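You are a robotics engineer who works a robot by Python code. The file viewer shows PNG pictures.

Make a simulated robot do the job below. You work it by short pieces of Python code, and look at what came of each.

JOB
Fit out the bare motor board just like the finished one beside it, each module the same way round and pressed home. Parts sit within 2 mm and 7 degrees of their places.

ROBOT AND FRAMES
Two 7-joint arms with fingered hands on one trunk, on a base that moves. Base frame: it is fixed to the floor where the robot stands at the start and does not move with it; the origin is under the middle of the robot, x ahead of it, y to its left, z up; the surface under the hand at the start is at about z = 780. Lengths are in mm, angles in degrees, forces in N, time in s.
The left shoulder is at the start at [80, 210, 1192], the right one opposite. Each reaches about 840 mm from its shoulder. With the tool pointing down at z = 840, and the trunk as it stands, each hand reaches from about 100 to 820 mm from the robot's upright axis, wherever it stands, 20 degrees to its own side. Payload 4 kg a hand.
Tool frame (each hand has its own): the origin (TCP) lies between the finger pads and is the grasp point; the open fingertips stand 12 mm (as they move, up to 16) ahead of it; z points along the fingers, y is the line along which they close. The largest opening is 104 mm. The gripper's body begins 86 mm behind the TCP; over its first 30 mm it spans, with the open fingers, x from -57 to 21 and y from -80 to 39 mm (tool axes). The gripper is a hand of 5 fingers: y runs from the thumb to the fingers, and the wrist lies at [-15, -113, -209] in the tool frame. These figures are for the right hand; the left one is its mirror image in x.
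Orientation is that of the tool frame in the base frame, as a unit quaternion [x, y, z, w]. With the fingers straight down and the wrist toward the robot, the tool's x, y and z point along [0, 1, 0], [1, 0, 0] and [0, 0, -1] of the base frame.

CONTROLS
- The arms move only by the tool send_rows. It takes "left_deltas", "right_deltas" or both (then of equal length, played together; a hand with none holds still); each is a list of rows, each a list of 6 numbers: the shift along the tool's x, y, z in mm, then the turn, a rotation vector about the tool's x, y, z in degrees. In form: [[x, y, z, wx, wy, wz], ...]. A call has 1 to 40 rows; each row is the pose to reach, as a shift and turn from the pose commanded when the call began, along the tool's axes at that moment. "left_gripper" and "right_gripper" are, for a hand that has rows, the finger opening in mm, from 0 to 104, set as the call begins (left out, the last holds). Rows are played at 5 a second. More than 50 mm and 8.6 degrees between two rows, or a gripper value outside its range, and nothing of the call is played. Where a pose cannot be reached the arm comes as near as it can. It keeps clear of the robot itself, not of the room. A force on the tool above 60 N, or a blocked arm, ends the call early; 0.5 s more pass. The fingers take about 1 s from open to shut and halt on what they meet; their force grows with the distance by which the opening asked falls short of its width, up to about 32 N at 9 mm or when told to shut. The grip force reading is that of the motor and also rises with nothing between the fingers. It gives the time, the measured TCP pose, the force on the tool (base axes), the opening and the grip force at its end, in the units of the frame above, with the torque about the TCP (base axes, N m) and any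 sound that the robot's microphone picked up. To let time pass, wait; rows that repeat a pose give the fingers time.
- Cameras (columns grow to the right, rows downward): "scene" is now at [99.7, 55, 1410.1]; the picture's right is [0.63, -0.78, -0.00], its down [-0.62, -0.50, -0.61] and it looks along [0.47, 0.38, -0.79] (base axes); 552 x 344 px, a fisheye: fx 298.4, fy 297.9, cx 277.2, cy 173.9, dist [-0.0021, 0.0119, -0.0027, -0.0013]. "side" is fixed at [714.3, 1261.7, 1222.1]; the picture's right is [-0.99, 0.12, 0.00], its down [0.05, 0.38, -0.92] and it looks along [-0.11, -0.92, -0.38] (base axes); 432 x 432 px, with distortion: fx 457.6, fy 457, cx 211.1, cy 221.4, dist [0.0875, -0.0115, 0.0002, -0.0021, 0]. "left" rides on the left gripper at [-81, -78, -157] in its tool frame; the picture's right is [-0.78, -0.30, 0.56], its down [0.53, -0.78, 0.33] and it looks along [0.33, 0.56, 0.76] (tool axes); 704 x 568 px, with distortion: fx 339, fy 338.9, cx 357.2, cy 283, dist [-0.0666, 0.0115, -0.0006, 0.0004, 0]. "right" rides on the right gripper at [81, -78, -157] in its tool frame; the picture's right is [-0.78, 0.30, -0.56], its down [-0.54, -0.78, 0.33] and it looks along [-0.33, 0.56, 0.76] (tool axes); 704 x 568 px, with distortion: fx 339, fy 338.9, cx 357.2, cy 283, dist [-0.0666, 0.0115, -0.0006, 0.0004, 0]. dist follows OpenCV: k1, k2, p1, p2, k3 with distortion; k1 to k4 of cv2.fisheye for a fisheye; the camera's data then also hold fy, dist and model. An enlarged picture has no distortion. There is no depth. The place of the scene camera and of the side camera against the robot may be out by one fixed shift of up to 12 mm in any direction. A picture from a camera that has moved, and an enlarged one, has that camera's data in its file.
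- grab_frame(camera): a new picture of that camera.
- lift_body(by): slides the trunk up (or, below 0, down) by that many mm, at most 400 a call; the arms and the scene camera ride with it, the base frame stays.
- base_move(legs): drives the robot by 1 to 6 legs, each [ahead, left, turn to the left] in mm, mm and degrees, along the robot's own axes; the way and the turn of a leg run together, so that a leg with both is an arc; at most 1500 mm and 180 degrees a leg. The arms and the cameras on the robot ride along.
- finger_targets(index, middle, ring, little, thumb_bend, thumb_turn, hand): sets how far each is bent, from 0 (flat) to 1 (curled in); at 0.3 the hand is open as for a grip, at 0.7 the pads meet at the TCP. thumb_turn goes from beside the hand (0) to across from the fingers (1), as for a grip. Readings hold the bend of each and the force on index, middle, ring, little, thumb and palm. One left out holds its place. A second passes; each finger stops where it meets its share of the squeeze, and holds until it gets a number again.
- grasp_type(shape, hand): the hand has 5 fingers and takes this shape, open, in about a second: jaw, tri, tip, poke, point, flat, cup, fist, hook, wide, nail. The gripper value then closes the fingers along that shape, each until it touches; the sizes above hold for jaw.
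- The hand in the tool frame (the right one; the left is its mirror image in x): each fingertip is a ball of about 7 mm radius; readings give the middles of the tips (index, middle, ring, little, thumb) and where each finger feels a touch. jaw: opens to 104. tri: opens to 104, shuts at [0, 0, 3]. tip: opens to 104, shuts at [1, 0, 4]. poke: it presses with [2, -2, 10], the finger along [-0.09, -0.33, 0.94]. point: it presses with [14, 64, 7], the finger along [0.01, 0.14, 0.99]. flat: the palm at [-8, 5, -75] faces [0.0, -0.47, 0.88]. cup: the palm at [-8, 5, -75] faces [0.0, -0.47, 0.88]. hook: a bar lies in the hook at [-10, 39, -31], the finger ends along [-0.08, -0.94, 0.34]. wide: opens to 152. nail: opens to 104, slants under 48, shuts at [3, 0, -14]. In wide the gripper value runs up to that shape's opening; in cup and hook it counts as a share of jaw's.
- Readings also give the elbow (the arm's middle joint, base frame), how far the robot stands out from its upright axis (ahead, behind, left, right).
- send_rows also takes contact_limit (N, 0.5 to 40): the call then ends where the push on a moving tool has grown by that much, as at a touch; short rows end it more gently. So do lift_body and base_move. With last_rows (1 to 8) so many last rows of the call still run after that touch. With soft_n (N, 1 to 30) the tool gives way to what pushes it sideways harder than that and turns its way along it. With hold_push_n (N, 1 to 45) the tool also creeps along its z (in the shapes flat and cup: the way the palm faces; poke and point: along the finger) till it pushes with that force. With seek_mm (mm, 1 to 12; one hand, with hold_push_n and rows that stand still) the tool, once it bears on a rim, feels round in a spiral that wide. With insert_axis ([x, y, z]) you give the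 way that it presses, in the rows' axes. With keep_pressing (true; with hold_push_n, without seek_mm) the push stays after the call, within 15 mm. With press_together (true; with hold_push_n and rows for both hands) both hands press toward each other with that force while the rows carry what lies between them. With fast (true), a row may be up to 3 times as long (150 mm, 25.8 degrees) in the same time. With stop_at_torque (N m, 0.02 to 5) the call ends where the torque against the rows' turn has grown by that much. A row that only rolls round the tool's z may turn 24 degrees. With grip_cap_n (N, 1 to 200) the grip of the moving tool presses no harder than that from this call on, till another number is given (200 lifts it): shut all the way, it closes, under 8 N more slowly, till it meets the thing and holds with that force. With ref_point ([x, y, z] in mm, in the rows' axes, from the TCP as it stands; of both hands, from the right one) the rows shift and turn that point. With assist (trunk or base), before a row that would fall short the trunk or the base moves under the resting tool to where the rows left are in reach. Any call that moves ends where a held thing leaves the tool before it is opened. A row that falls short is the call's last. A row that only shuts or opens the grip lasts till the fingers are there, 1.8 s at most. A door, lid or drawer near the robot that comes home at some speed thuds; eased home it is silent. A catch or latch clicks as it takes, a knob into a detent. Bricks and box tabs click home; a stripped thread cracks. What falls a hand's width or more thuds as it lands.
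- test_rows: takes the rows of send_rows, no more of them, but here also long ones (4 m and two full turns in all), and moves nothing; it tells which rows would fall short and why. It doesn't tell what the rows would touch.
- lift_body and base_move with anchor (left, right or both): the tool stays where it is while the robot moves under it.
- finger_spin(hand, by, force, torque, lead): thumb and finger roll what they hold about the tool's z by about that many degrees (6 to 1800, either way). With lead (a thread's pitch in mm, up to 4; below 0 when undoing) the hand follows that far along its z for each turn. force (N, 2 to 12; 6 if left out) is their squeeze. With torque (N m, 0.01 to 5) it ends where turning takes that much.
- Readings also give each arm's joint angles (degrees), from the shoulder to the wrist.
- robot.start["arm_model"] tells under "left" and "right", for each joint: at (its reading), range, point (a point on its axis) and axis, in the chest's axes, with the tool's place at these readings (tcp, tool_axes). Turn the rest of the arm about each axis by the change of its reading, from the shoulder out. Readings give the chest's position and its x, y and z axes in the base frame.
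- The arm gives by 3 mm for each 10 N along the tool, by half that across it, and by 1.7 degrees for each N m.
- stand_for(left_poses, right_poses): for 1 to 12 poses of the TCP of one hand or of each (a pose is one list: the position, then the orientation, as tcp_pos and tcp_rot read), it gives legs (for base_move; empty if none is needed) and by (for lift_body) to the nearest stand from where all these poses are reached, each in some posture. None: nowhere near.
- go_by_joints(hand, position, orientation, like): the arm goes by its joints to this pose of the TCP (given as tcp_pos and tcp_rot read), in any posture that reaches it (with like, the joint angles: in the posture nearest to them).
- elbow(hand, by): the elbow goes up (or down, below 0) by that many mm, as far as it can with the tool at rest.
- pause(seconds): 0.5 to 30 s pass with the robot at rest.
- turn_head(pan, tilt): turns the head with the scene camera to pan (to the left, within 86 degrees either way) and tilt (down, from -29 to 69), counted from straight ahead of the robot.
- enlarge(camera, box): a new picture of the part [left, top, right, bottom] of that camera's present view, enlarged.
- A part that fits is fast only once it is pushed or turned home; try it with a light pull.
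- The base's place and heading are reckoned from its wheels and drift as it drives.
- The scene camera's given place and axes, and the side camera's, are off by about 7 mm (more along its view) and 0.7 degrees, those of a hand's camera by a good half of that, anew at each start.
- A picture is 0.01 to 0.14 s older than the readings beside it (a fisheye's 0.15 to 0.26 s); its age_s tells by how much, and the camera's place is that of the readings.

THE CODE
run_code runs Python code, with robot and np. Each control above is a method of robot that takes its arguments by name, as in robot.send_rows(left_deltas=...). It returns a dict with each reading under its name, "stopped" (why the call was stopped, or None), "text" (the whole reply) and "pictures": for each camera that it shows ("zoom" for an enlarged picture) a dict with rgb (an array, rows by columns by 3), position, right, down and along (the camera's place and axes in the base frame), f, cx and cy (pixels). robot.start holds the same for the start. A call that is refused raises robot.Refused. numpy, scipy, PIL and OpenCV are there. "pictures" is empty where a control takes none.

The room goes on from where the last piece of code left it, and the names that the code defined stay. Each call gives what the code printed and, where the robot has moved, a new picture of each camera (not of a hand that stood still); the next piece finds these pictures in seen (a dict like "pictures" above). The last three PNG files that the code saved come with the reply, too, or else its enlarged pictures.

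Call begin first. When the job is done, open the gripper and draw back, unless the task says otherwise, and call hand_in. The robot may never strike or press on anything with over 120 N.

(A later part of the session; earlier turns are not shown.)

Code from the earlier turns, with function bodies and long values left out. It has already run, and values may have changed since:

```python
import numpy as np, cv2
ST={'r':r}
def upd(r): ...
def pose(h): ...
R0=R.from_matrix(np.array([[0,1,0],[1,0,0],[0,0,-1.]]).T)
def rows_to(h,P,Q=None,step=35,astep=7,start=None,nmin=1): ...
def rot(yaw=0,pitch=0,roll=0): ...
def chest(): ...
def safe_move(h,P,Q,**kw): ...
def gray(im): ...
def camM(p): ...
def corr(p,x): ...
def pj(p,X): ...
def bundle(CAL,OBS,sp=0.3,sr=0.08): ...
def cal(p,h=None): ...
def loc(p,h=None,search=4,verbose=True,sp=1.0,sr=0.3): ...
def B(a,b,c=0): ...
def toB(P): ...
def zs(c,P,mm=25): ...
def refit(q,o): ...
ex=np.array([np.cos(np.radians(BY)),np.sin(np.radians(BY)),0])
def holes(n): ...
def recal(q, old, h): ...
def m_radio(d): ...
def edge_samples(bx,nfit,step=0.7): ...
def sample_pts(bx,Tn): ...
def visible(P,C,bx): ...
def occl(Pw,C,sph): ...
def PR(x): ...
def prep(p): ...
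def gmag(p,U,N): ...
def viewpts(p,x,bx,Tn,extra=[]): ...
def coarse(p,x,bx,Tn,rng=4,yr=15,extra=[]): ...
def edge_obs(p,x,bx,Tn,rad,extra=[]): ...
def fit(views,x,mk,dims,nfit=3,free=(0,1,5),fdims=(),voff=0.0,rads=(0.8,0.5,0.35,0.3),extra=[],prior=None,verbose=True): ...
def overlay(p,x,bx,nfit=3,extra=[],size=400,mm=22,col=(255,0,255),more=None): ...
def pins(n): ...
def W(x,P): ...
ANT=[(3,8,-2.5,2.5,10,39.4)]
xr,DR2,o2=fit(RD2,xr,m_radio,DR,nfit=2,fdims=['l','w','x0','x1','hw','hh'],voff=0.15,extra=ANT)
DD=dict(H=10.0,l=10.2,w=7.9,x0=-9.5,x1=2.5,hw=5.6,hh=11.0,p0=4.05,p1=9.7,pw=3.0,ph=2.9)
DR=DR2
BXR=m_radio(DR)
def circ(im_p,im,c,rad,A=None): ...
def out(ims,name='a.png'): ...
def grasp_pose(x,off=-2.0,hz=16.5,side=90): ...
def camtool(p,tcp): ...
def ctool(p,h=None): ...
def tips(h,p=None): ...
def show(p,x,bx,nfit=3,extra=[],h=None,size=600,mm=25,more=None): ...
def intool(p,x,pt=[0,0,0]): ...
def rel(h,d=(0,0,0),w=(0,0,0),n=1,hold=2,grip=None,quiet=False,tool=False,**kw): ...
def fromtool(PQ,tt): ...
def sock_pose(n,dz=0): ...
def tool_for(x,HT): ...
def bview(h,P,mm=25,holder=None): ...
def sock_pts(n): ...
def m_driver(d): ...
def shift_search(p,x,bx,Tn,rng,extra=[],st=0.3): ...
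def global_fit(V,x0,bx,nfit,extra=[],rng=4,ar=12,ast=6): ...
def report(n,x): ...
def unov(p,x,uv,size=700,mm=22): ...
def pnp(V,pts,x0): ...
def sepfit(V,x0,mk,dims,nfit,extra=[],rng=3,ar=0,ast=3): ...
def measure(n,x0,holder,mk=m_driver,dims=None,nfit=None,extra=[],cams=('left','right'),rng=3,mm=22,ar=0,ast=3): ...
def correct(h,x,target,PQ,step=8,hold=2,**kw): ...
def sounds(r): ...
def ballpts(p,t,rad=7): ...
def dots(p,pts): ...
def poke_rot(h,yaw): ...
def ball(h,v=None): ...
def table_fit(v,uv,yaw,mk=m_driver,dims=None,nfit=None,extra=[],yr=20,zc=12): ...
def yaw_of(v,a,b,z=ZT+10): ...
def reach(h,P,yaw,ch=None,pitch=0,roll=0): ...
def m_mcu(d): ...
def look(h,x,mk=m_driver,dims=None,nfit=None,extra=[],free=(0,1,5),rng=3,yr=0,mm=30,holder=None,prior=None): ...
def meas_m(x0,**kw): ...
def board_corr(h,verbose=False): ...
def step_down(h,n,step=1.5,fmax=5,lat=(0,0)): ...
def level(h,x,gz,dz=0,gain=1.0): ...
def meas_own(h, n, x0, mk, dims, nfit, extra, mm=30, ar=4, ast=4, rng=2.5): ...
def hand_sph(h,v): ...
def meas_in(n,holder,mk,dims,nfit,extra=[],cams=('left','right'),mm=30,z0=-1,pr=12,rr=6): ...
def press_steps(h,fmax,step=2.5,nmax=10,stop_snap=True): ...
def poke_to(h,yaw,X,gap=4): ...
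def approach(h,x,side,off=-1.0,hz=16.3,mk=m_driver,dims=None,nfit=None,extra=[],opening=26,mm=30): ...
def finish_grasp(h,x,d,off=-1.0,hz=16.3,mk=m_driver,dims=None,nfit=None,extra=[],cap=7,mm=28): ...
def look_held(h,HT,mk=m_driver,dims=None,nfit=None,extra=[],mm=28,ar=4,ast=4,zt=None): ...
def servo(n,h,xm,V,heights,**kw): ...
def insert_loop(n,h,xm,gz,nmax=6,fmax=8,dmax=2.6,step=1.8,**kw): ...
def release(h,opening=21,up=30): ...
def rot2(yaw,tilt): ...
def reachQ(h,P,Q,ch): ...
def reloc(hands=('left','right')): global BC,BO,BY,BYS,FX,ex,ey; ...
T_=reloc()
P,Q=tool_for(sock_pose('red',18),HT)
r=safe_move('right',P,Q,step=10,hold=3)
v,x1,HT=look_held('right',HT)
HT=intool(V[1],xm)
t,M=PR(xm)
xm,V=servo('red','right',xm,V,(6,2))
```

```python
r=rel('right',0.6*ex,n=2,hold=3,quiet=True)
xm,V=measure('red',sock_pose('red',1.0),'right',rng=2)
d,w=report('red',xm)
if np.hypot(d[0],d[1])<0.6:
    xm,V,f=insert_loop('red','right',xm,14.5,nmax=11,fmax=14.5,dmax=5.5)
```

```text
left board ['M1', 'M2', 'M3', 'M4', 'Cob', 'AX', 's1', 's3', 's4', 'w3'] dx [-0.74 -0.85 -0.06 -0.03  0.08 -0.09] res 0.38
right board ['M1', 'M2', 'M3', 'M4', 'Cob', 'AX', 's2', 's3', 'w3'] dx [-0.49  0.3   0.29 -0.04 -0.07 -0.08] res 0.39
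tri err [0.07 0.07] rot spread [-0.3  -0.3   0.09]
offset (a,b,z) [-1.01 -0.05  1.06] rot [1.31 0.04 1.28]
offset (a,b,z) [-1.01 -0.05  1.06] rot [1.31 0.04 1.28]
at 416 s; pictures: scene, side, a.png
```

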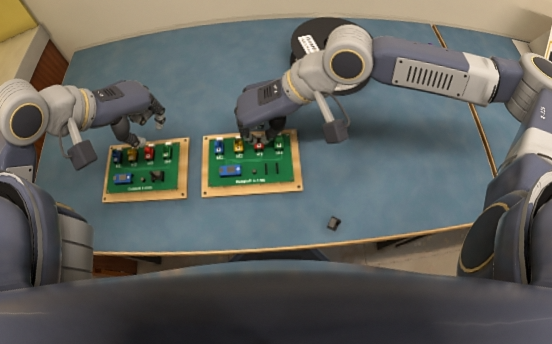

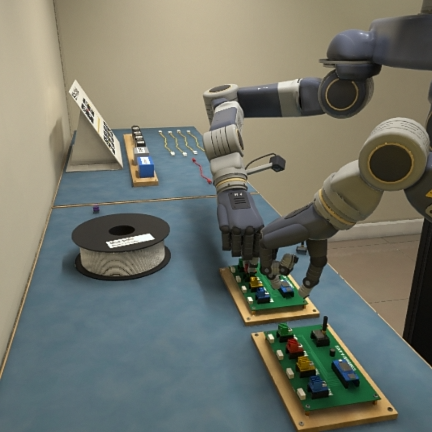

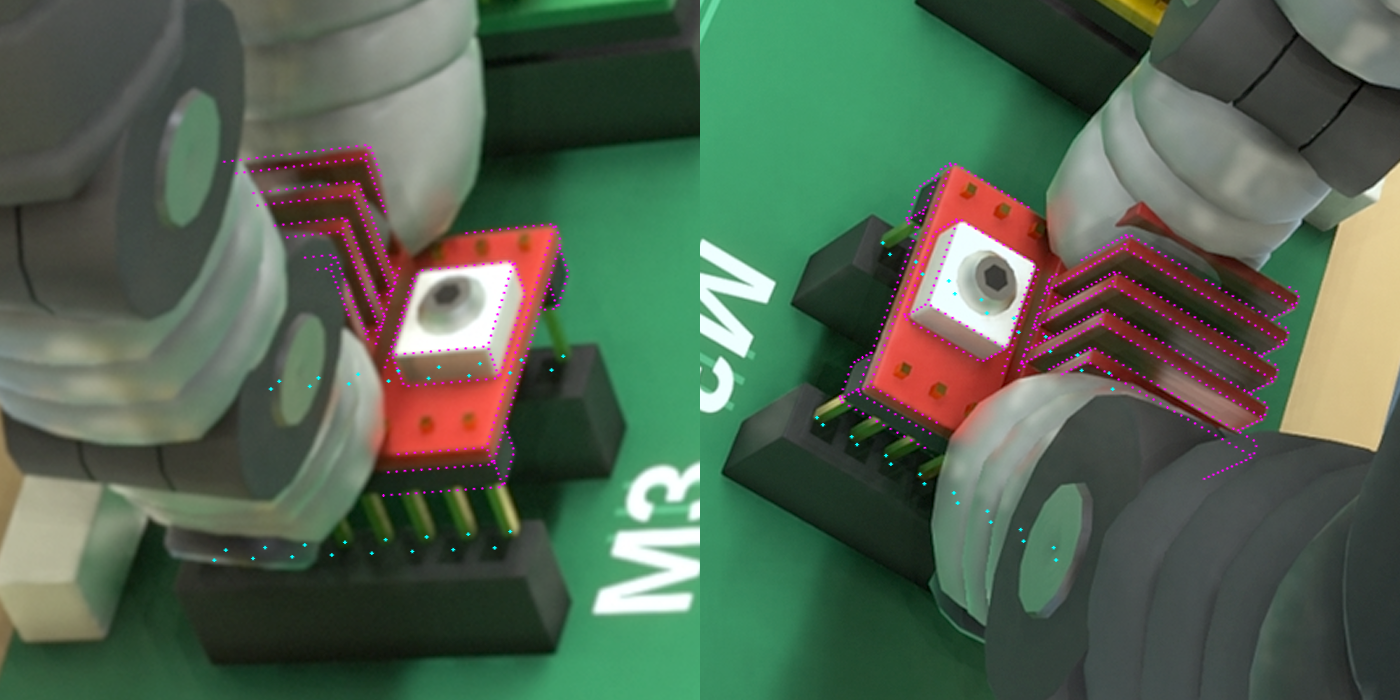

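```python
r=rel('right',1.0*ex,n=2,hold=3,quiet=True); print(r['right_mean force'])
xm,V=measure('red',sock_pose('red',1.0),'right',rng=2)
d,w=report('red',xm)
```

```text
[0.27, 0.03, -0.11]
left board ['M1', 'M2', 'M3', 'M4', 'Cob', 'AX', 's1', 's3', 's4', 'w3'] dx [-0.73 -0.78 -0.08 -0.02  0.07 -0.1 ] res 0.35
right board ['M1', 'M2', 'M3', 'M4', 'Cob', 'AX', 's2', 's3', 'w3'] dx [ 0.36 -0.74 -0.3   0.01  0.03 -0.  ] res 0.26
tri err [0.07 0.07] rot spread [-0.36 -0.31  0.01]
offset (a,b,z) [ 0.52 -0.5   1.96] rot [1.06 0.55 1.24]
offset (a,b,z) [ 0.52 -0.5   1.96] rot [1.06 0.55 1.24]
at 417 s; pictures: scene, side, a.png
```

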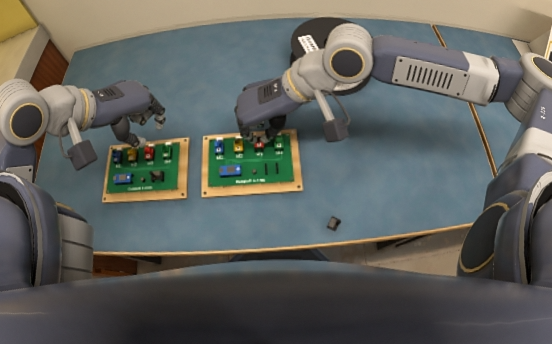

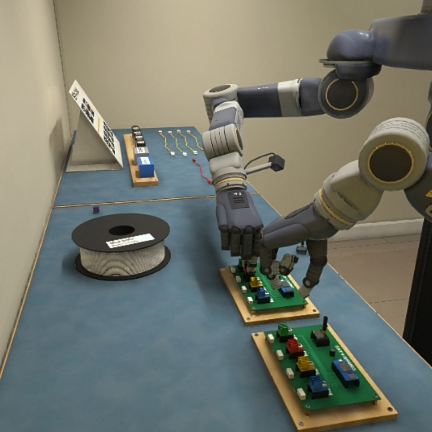

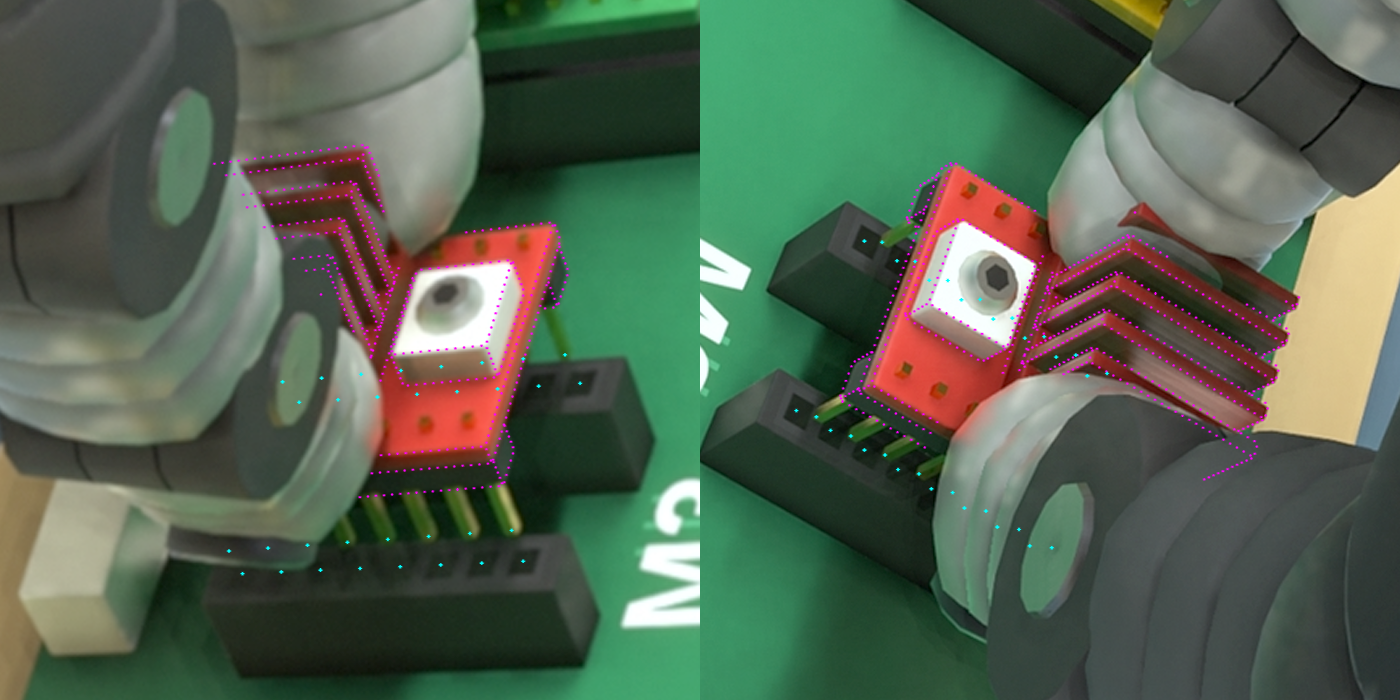

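```python
xm,V,f=insert_loop('red','right',xm,14.5,nmax=4,fmax=6,dmax=2.5,step=1.5)
```

```text
lat [-0.56  0.58] F [ 0.06 -0.46  0.87] [] None
offset (a,b,z) [ 0.36 -0.04  0.54] rot [0.43 0.89 1.44]
lat [-0.47  0.1 ] F [ 0.89 -0.66  2.34] [] None
offset (a,b,z) [ 0.01 -0.05 -0.48] rot [ 0.68 -2.45  2.01]
lat [0.48 0.18] F [ 0.97 -1.07  4.19] [] None
offset (a,b,z) [-0.07 -0.09 -1.07] rot [ 0.2  -0.97  2.36]
lat [0.24 0.12] F [ 0.82 -1.56  5.65] [] None
offset (a,b,z) [-0.06 -0.07 -1.21] rot [ 0.17 -0.32  2.46]
tips in module [[-3.14 -9.54 14.14]
 [-2.69 10.99 13.44]]
at 422 s; pictures: scene, right, side, a.png
```

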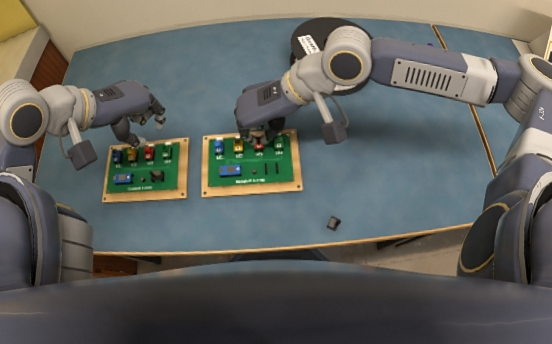

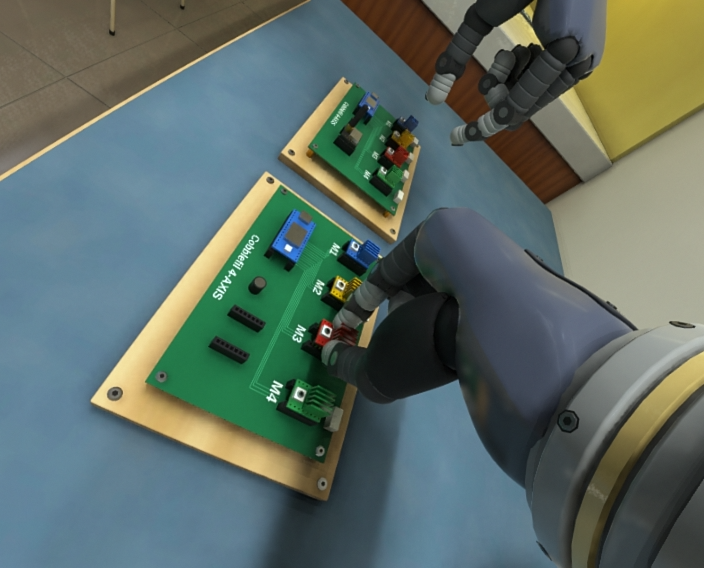

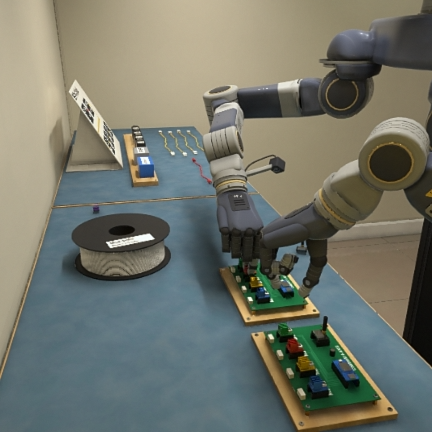

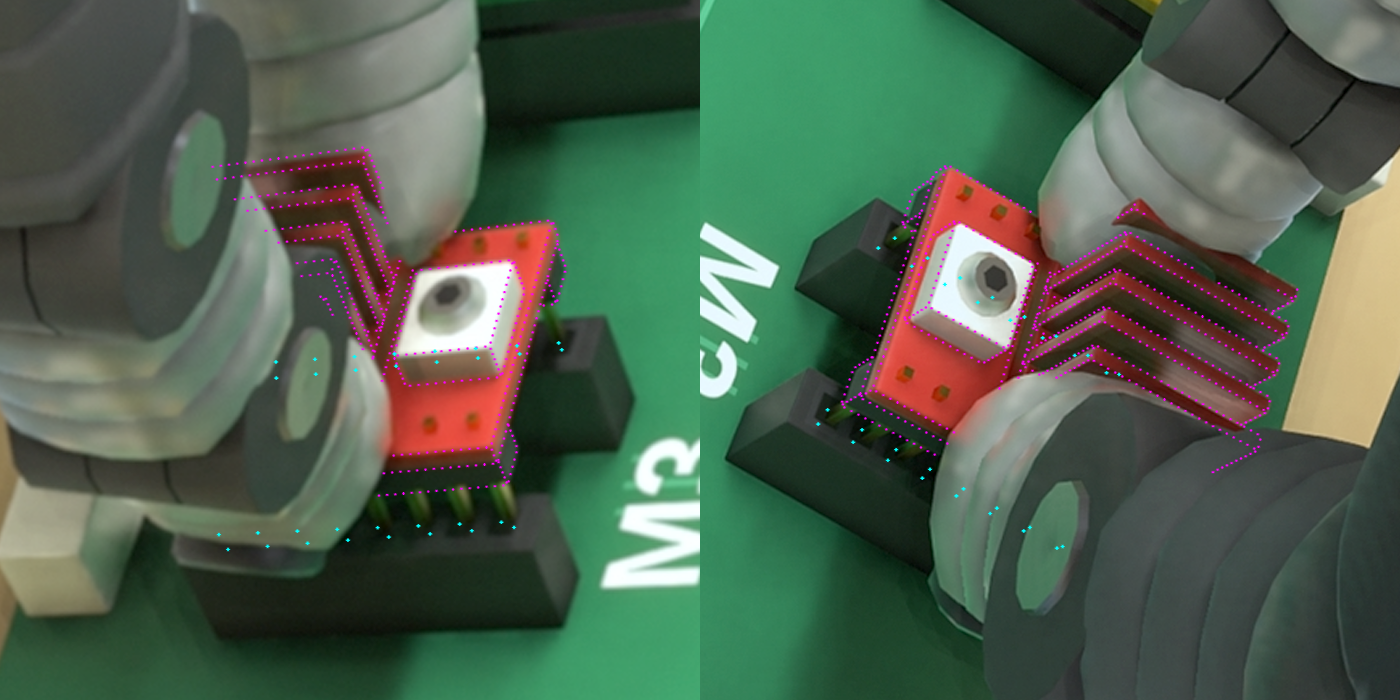

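```python
xm,V,f=insert_loop('red','right',xm,14.0,nmax=8,fmax=14.5,dmax=5.5)
```

```text
lat [0.1 0.1] F [ 0.61 -2.19  8.06] [] None
offset (a,b,z) [-0.12 -0.06 -1.57] rot [0.01 0.46 1.94]
lat [0.   0.06] F [ 1.49 -2.56 10.06] [] None
offset (a,b,z) [-0.15 -0.06 -2.78] rot [0.23 4.56 1.53]
lat [-0.77  0.09] F [ 2.22 -3.11 10.5 ] [] None
offset (a,b,z) [-0.15 -0.01 -3.14] rot [0.68 1.29 1.13]
lat [-0.13  0.15] F [ 2.39 -3.12  9.28] ['heard: snap'] None
offset (a,b,z) [-0.29  0.06 -5.94] rot [1.08 1.4  0.29]
tips in module [[-2.62 -9.9  13.6 ]
 [-1.65 10.55 12.14]]
at 426 s; pictures: scene, right, side, a.png
```

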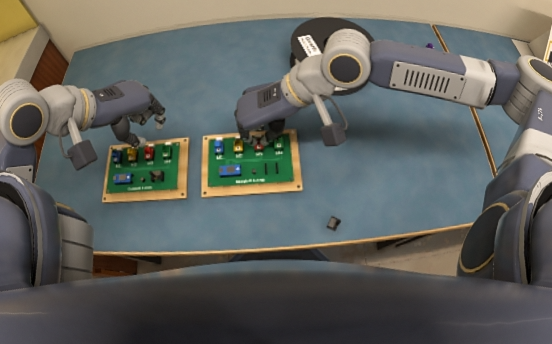

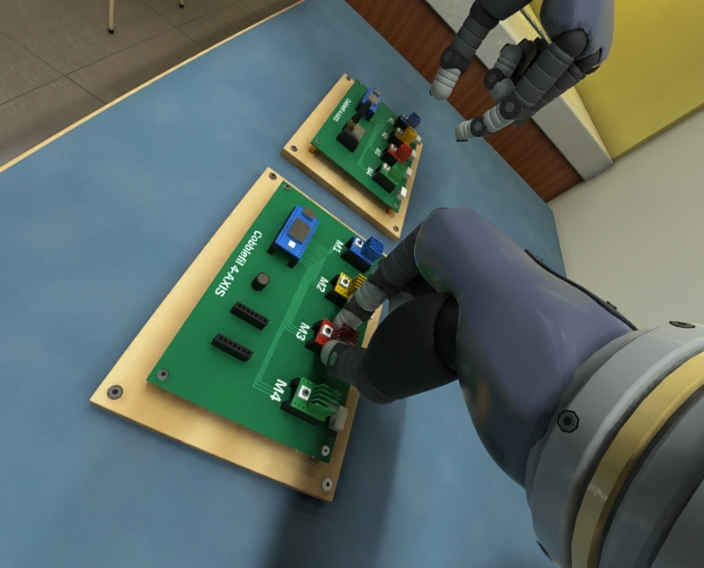

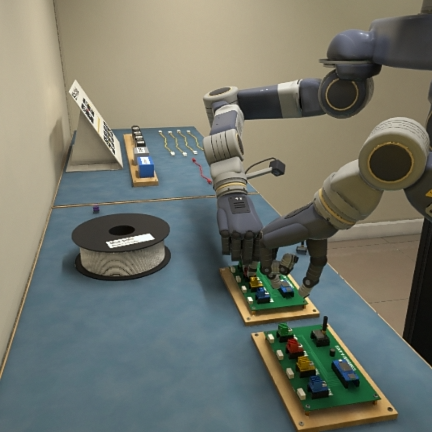

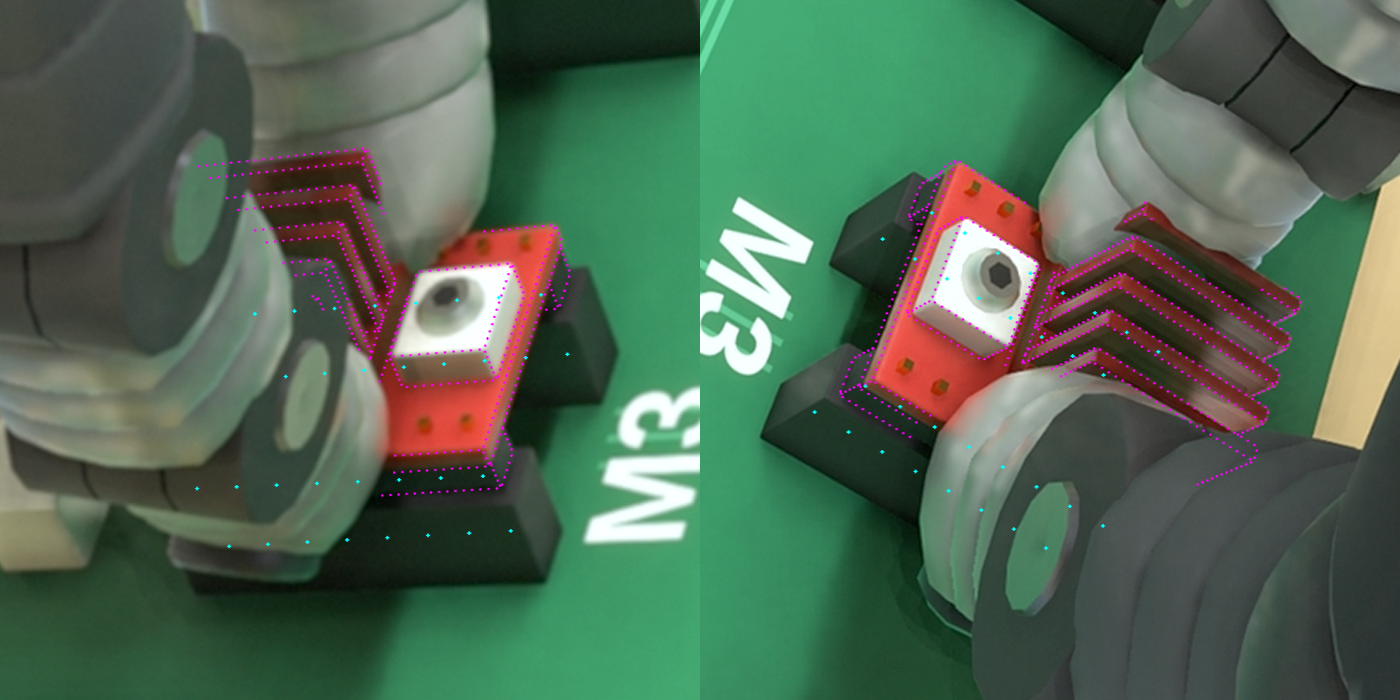

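```python
r=rel('right',[0,0,-2.2],n=2,hold=3,quiet=True); print(r['right_mean force'],sounds(r))
release('right',opening=20)
xm,V=measure('red',sock_pose('red',-6.2),'right',rng=2,ar=3)
```

```text
[2.05, -3.2, 12.27] []
[1.4, -2.48, 6.63]
[1.19, -1.55, 3.85]
[0.61, -1.34, 2.02]
right t 432.3 pos [544.4 540.4 819.9] ypr [94.99  1.16  5.57] F [0.2, -0.3, 0.4] w 23.0 gf 0.1 stop None
[]
right t 433.6 pos [544.2 540.4 851. ] ypr [94.99  1.16  5.57] F [-0.3, -0.9, 0.2] w 23.0 gf 0.0 stop None
[]
left board ['M1', 'M2', 'M3', 'M4', 'Cob', 'AX', 's1', 's3', 's4', 'w3'] dx [-0.22 -0.48 -0.61 -0.02  0.13 -0.03] res 0.39
right board ['M1', 'M2', 'M3', 'M4', 'Cob', 'AX', 's2', 's3', 's4', 'w3'] dx [-0.3   0.12 -0.57  0.02 -0.04  0.04] res 0.24
tri err [0.08 0.08] rot spread [-0.32 -0.04  0.08]
offset (a,b,z) [-0.24  0.08 -6.18] rot [0.85 0.48 0.3 ]
at 434 s; pictures: scene, right, side, a.png
```

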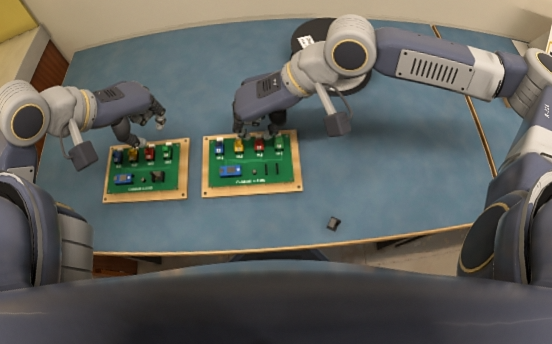

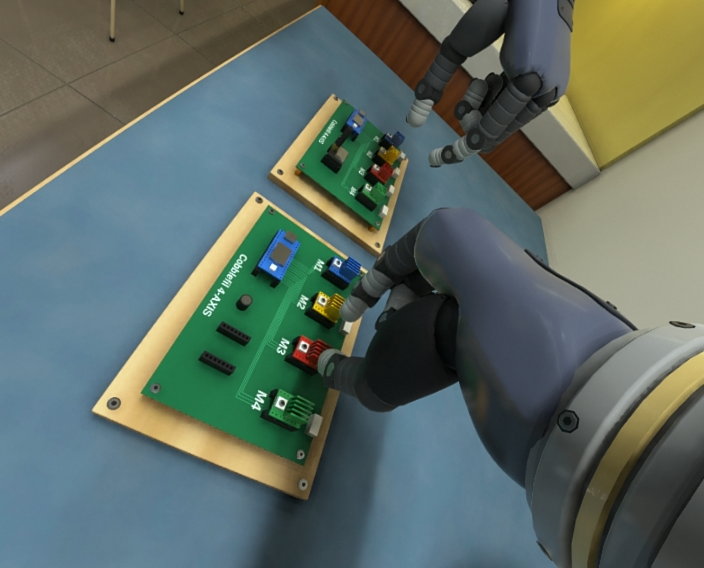

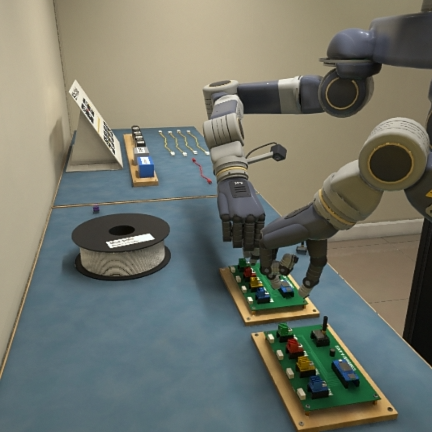

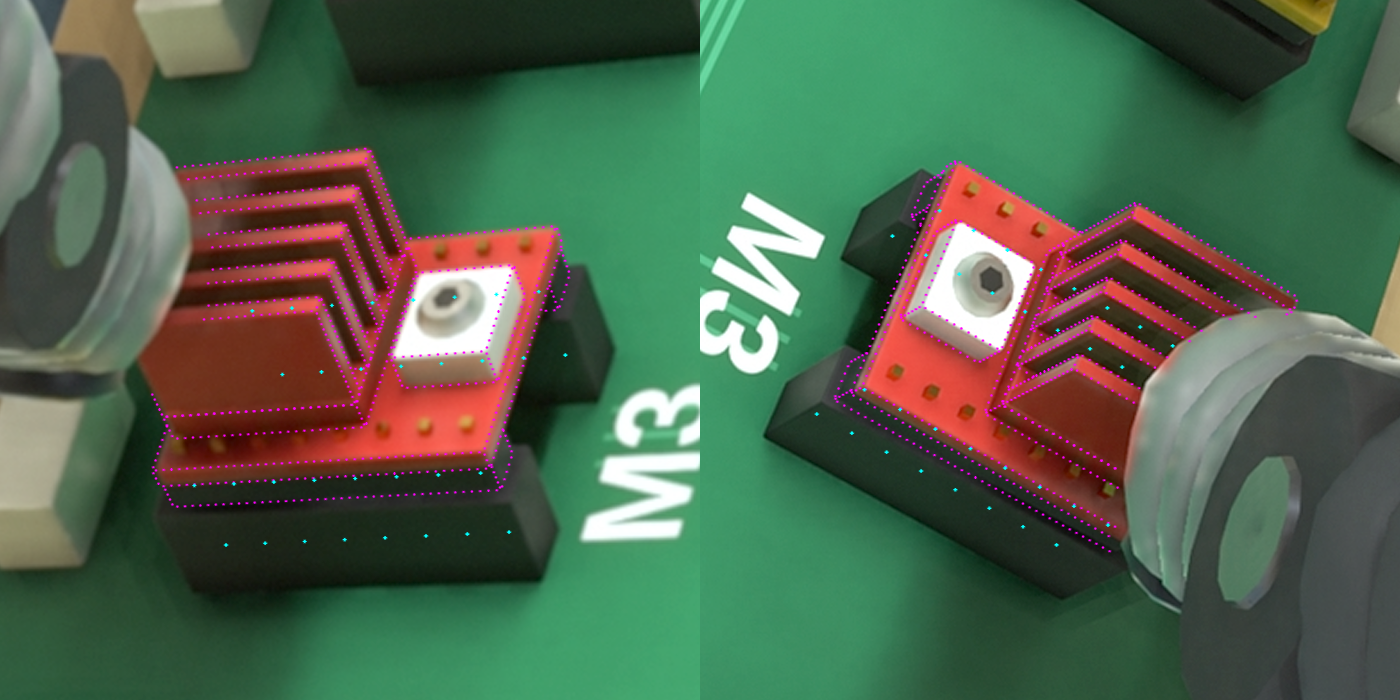

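```python
r=ST['r']
for k in r:
    if k not in('text','pictures'): print(k,r[k])
print(sock_pose('radio'), B(0,0,0))
```

```text
stopped None
t 433.6
left_tcp_pos [526.7, 724.2, 891.2]
left_tcp_rot [0.906, 0.423, -0.002, 0.001]
left_force [0.9, 0.0, 0.0]
left_mean force [-0.2, -0.15, 0.13]
left_wrist_torque [-0.01, 0.01, 0.0]
left_width 25.7
left_finger_force 0.0
left_shape tip
left_bend [0.59, 0.93, 0.95, 0.96, 0.6, 1.0]
left_finger forces [0.1, 0.0, 0.1, 0.1, 0.1, 0.1]
left_fingertips [[0.3, 20.8, 3.9], [8.6, -4.2, -48.2], [25.2, -6.7, -55.8], [36.6, -8.2, -62.2], [-0.3, -20.9, 2.8]]
left_joint angles [93.7, 54.3, -75.0, 134.7, 77.3, -87.5, -8.4]
left_elbow [245.4, 948.0, 927.4]
right_tcp_pos [544.2, 540.4, 851.0]
right_tcp_rot [-0.044, 0.998, 0.049, -0.008]
right_force [-0.3, -0.9, 0.2]
right_mean force [-0.13, 0.09, 0.38]
right_wrist_torque [0.0, 0.01, -0.04]
right_width 23.0
right_finger_force 0.0
right_shape tip
right_bend [0.62, 0.93, 0.95, 0.96, 0.62, 1.0]
right_finger forces [0.0, 0.0, 0.0, 0.1, 0.1, 0.0]
right_fingertips [[0.0, 18.4, 4.1], [-7.9, -4.1, -47.2], [-25.1, -8.2, -55.1], [-35.6, -8.2, -62.0], [-0.3, -18.2, 2.9]]
right_joint angles [32.8, 81.7, -97.6, 108.8, 96.9, -45.6, -25.0]
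right_elbow [526.1, 111.5, 1064.4]
right joints allow a turn about the tool's z of [160.0, -170.0]
trunk travel left (down, up) [-483.0, 357.0]
robot x, y, heading [204.2, 498.7, 0.3]
stands out [417.0, 270.0, 525.0, 449.0]
chest position [205.1, 497.3, 1106.0]
chest axes [[1.0, 0.008, -0.0019], [-0.008, 1.0, -0.0006], [0.0019, 0.0006, 1.0]]
head pan, tilt [0.0, 68.7]
[496.   514.16 809.     0.     0.   184.64] [516.6  556.03 809.  ]
at 434 s; pictures: none, as the robot has not moved
```

```python
xr2=np.r_[T_(xr[:3]),0,0,xr[5]]; print(xr2)
c0,A0=chest()
for bx_,by_ in [(31,399),(60,420),(60,370),(90,400),(40,330),(90,340)]:
  for cz in (1106,1180):
    ch=(np.array([bx_,by_,cz]),np.eye(3)); s=''
    for h,P,Q in [('left',xr2[:3]+[0,0,9],rot(-26.4)),('left',np.array([496,514,820]),rot(-85.4)),('right',np.array([450,330,880]),rot(20))]:
        q,e,mg,el=reachQ(h,P,Q,ch); s+=f' | e{e:.1f} m{mg:.0f} el{el.round()}'
    print(bx_,by_,cz,s)
print(DD)
```

```text
[ 397.02  401.    777.      0.      0.   -116.39]
31 399 1106  | e0.0 m27 el[230. 721. 855.] | e0.0 m40 el[277. 819. 971.] | e0.0 m25 el[ 317.  -17. 1035.]
31 399 1180  | e0.0 m35 el[166. 718. 906.] | e0.0 m43 el[256. 798. 999.] | e0.0 m28 el[245.  20. 972.]
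60 420 1106  | e0.0 m24 el[241. 713. 836.] | e0.0 m41 el[299. 840. 963.] | e0.0 m18 el[ 322.  -18. 1036.]
60 420 1180  | e0.0 m34 el[214. 740. 911.] | e0.0 m44 el[272. 818. 988.] | e0.0 m21 el[236.  30. 960.]
60 370 1106  | e0.0 m19 el[250. 735. 874.] | e0.0 m39 el[272. 813. 971.] | e0.0 m22 el[ 374.  -21. 1062.]
60 370 1180  | e0.0 m26 el[236. 756. 957.] | e0.0 m41 el[250. 789. 996.] | e0.0 m25 el[287.  10. 966.]
90 400 1106  | e0.0 m19 el[288. 733. 859.] | e0.0 m41 el[298. 839. 962.] | e0.0 m14 el[ 378.  -21. 1063.]
90 400 1180  | e0.0 m25 el[293. 763. 954.] | e0.0 m42 el[269. 813. 983.] | e0.0 m18 el[269.  22. 952.]
40 330 1106  | e0.0 m19 el[202. 726. 886.] | e0.0 m37 el[247. 781. 981.] | e0.0 m30 el[ 380.  -20. 1060.]
40 330 1180  | e0.0 m25 el[192. 744. 972.] | e0.0 m39 el[ 232.  759. 1008.] | e0.0 m27 el[311.  -2. 984.]
90 340 1106  | e0.0 m12 el[278. 754. 915.] | e0.0 m38 el[263. 802. 974.] | e0.0 m20 el[ 433.  -11. 1092.]
90 340 1180  | e0.0 m14 el[ 286.  765. 1007.] | e0.0 m40 el[242. 776. 997.] | e0.0 m21 el[325.  10. 953.]
{'H': 10.0, 'l': 10.2, 'w': 7.9, 'x0': -9.5, 'x1': 2.5, 'hw': np.float64(5.636454959432311), 'hh': 11.0, 'p0': 4.05, 'p1': 9.7, 'pw': 3.0, 'ph': 2.9, 'ft': np.float64(0.9602709471777376), 'hb': np.float64(2.1742396764230327)}
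at 434 s; pictures: none, as the robot has not moved
```

```python
r=upd(robot.lift_body(by=75)); print(r['left_tcp_pos'],r['right_tcp_pos'],r['stopped'])
r=upd(robot.base_move(legs=[[-173,-99,0]])); print(r['robot x, y, heading'],r['left_tcp_pos'],r['right_tcp_pos'],r['stopped'],sounds(r),r['chest position'])
for h,P,Q in [('right',[450,330,900],rot(20)),('left',[430,640,920],rot(-60))]:
    print(robot.test_rows(**{h+'_deltas':rows_to(h,np.array(P),Q)})['text'][:400])
```

```text
[527.2, 723.5, 966.0] [545.6, 540.1, 923.9] None
[32.9, 394.2, 0.7] [358.4, 621.1, 967.7] [374.0, 437.1, 924.9] None [] [36.4, 394.9, 1179.7]
every row is in reach
right fingertips at the last pose, as now bent (base frame): [[467.0, 336.0, 895.0], [449.0, 321.0, 946.0], [451.0, 304.0, 954.0], [454.0, 293.0, 961.0], [433.0, 324.0, 896.0]]
every row is in reach
left fingertips at the last pose, as now bent (base frame): [[438.0, 620.0, 915.0], [433.0, 646.0, 967.0], [446.0, 657.0, 975.0], [456.0, 664.0, 981.0], [417.0, 656.0, 916.0]]
at 437 s; pictures: scene, right, left, side
```

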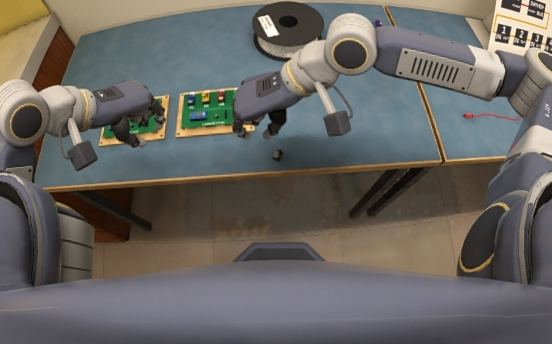

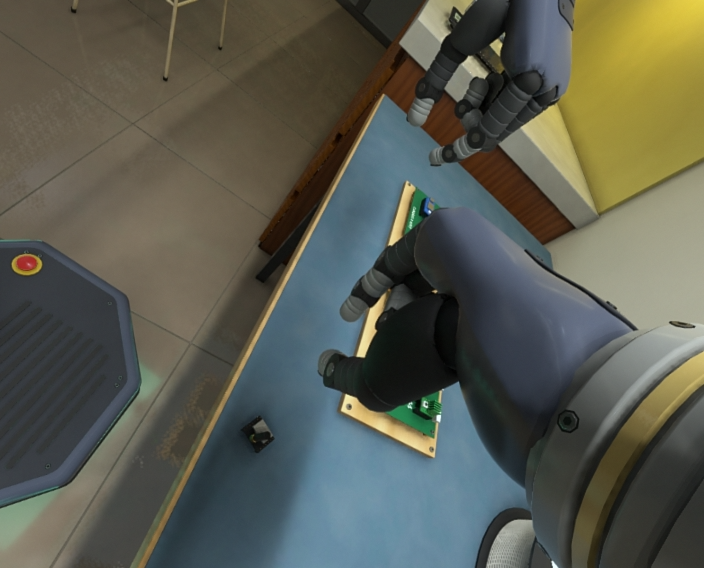

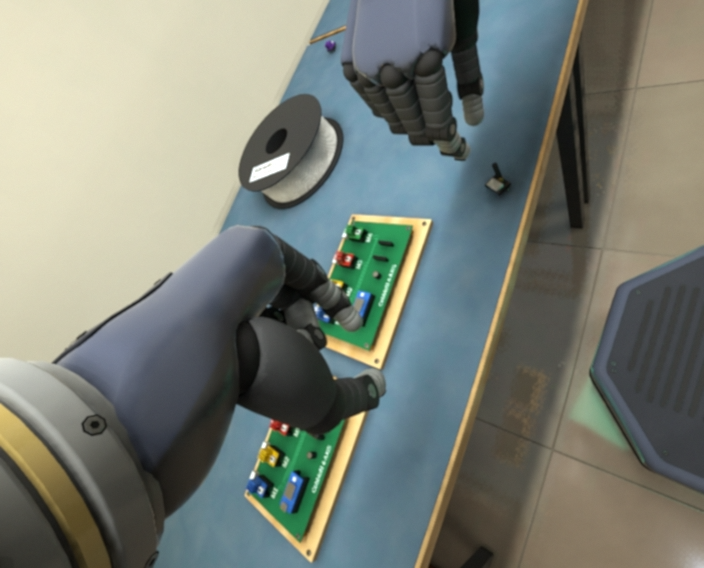

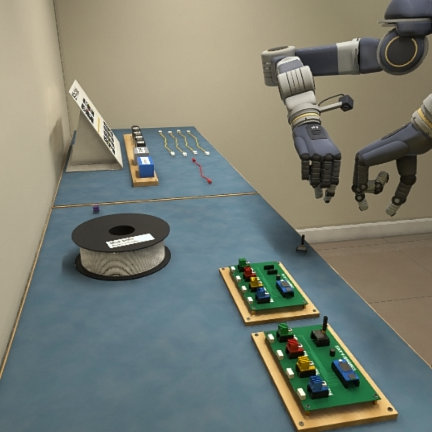

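```python
r=safe_move('right',np.array([450,330,900]),rot(20),step=30)
r=safe_move('left',np.array([540,600,910]),rot(-60),step=30)
Told=T_
T_=reloc()
xr3=np.r_[T_(xr2[:3]),0,0,xr2[5]]; print(xr3, sock_pose('radio'))
```

```text
right t 440.0 pos [451.  328.8 900.7] ypr [19.54 -0.29  0.21] F [0.4, -0.3, 0.3] w 23.0 gf 0.1 stop None
left t 442.3 pos [539.7 597.8 912.2] ypr [-59.73  -0.14  -0.08] F [-0.5, 0.5, -0.2] w 25.7 gf 0.1 stop None
left M1 [ 0.18 -0.42  0.  ]
left M2 [ 0.12 -0.24  0.  ]
left M3 [ 0.07 -0.06  0.  ]
left M4 [0.01 0.12 0.  ]
left Cob [ 0.37 -0.14  0.  ]
left AX [0.32 0.05 0.  ]
right M1 [-2.15 -3.59  0.  ]
right M2 [-2.23 -3.48  0.  ]
right M3 [-2.29 -3.36  0.  ]
right M4 [-2.33 -3.22  0.  ]
right Cob [-2.06 -3.4   0.  ]
right AX [-2.13 -3.29  0.  ]
shift [-1.01 -1.75  0.  ] turn -0.07039682782682778
[ 395.82  399.38  777.      0.      0.   -116.39] [494.94 512.42 809.     0.     0.   184.57]
at 442 s; pictures: scene, right, left, side, 1275_zoom.png, 1277_zoom.png
```

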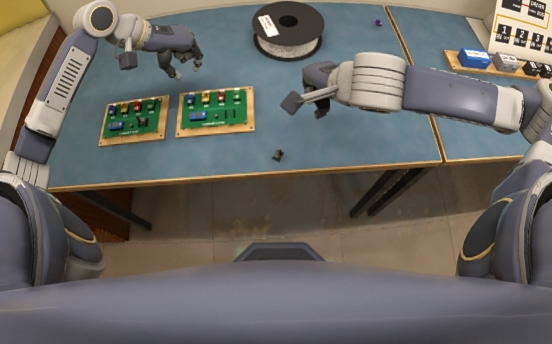

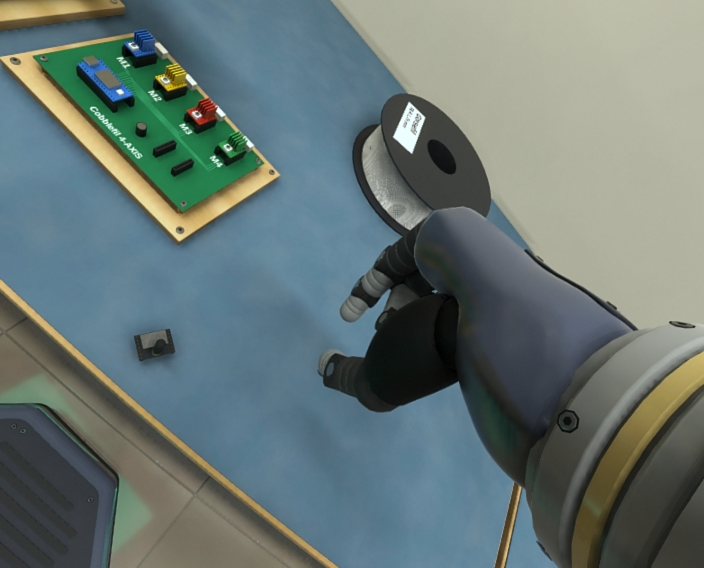

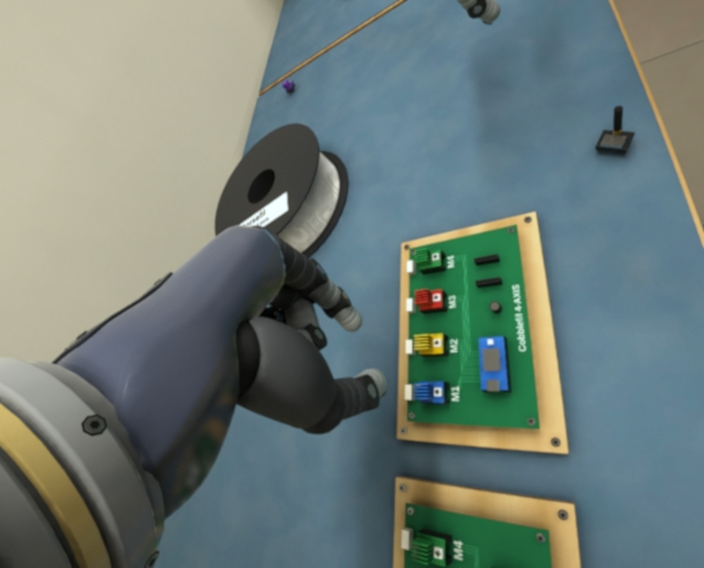

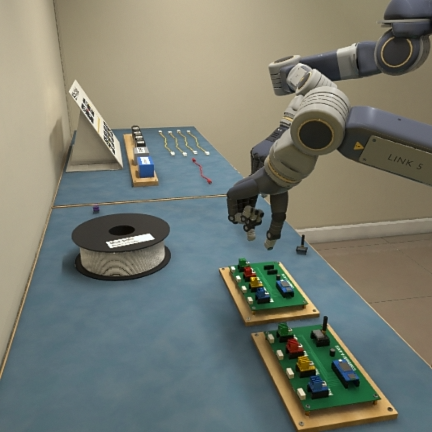

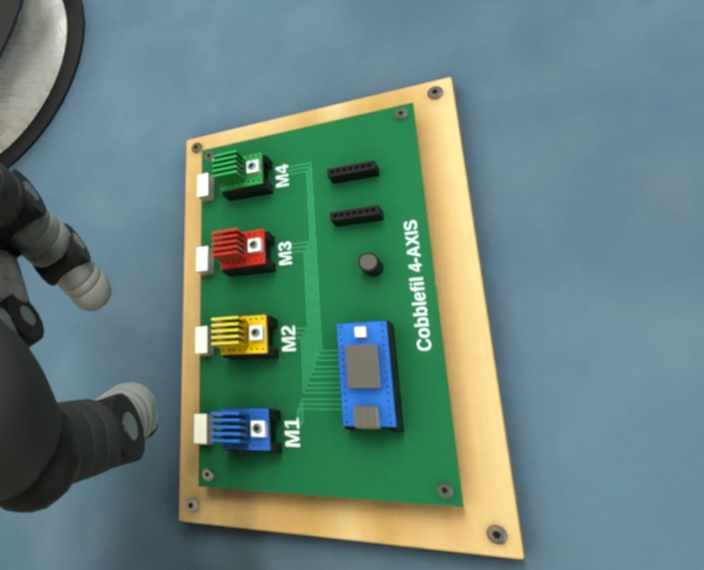

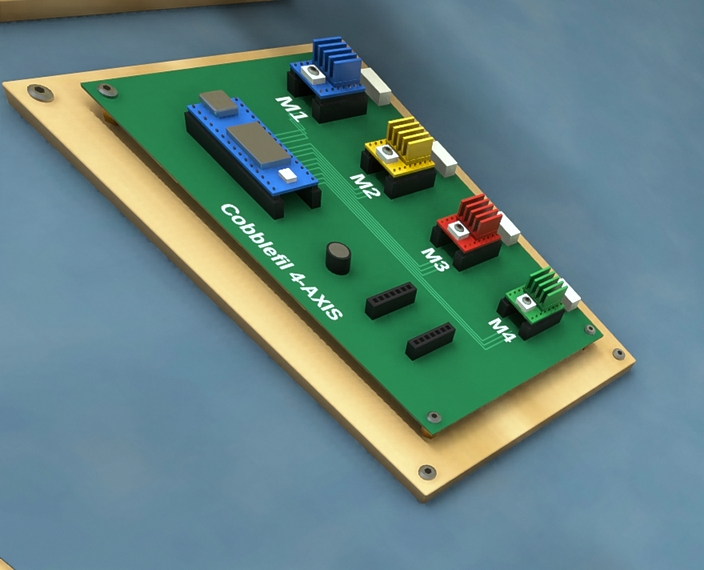

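```python
NR=2
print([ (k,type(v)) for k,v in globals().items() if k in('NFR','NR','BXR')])
ims=[]
for h in ('left','right'):
    v,x1=look(h,xr3,m_radio,DR,4,ANT,rng=5,mm=35); print(x1)
    ims.append(show(v,x1,BXR,4,ANT,mm=35,size=600))
r=safe_move('left',np.array([560,720,920]),rot(-60),step=30)
v=zs('left',np.array([490,730,815]),110)
import PIL.Image as I
I.fromarray(v['rgb']).save('ref.png')
out(ims)
```

```text
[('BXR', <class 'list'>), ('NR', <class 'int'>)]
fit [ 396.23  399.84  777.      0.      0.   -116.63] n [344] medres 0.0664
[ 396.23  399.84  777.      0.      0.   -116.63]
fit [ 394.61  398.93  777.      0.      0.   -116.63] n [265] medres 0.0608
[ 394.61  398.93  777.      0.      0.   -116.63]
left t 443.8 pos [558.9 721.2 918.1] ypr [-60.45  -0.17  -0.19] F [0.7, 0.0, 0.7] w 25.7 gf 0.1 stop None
at 444 s; pictures: scene, left, side, ref.png, a.png
```

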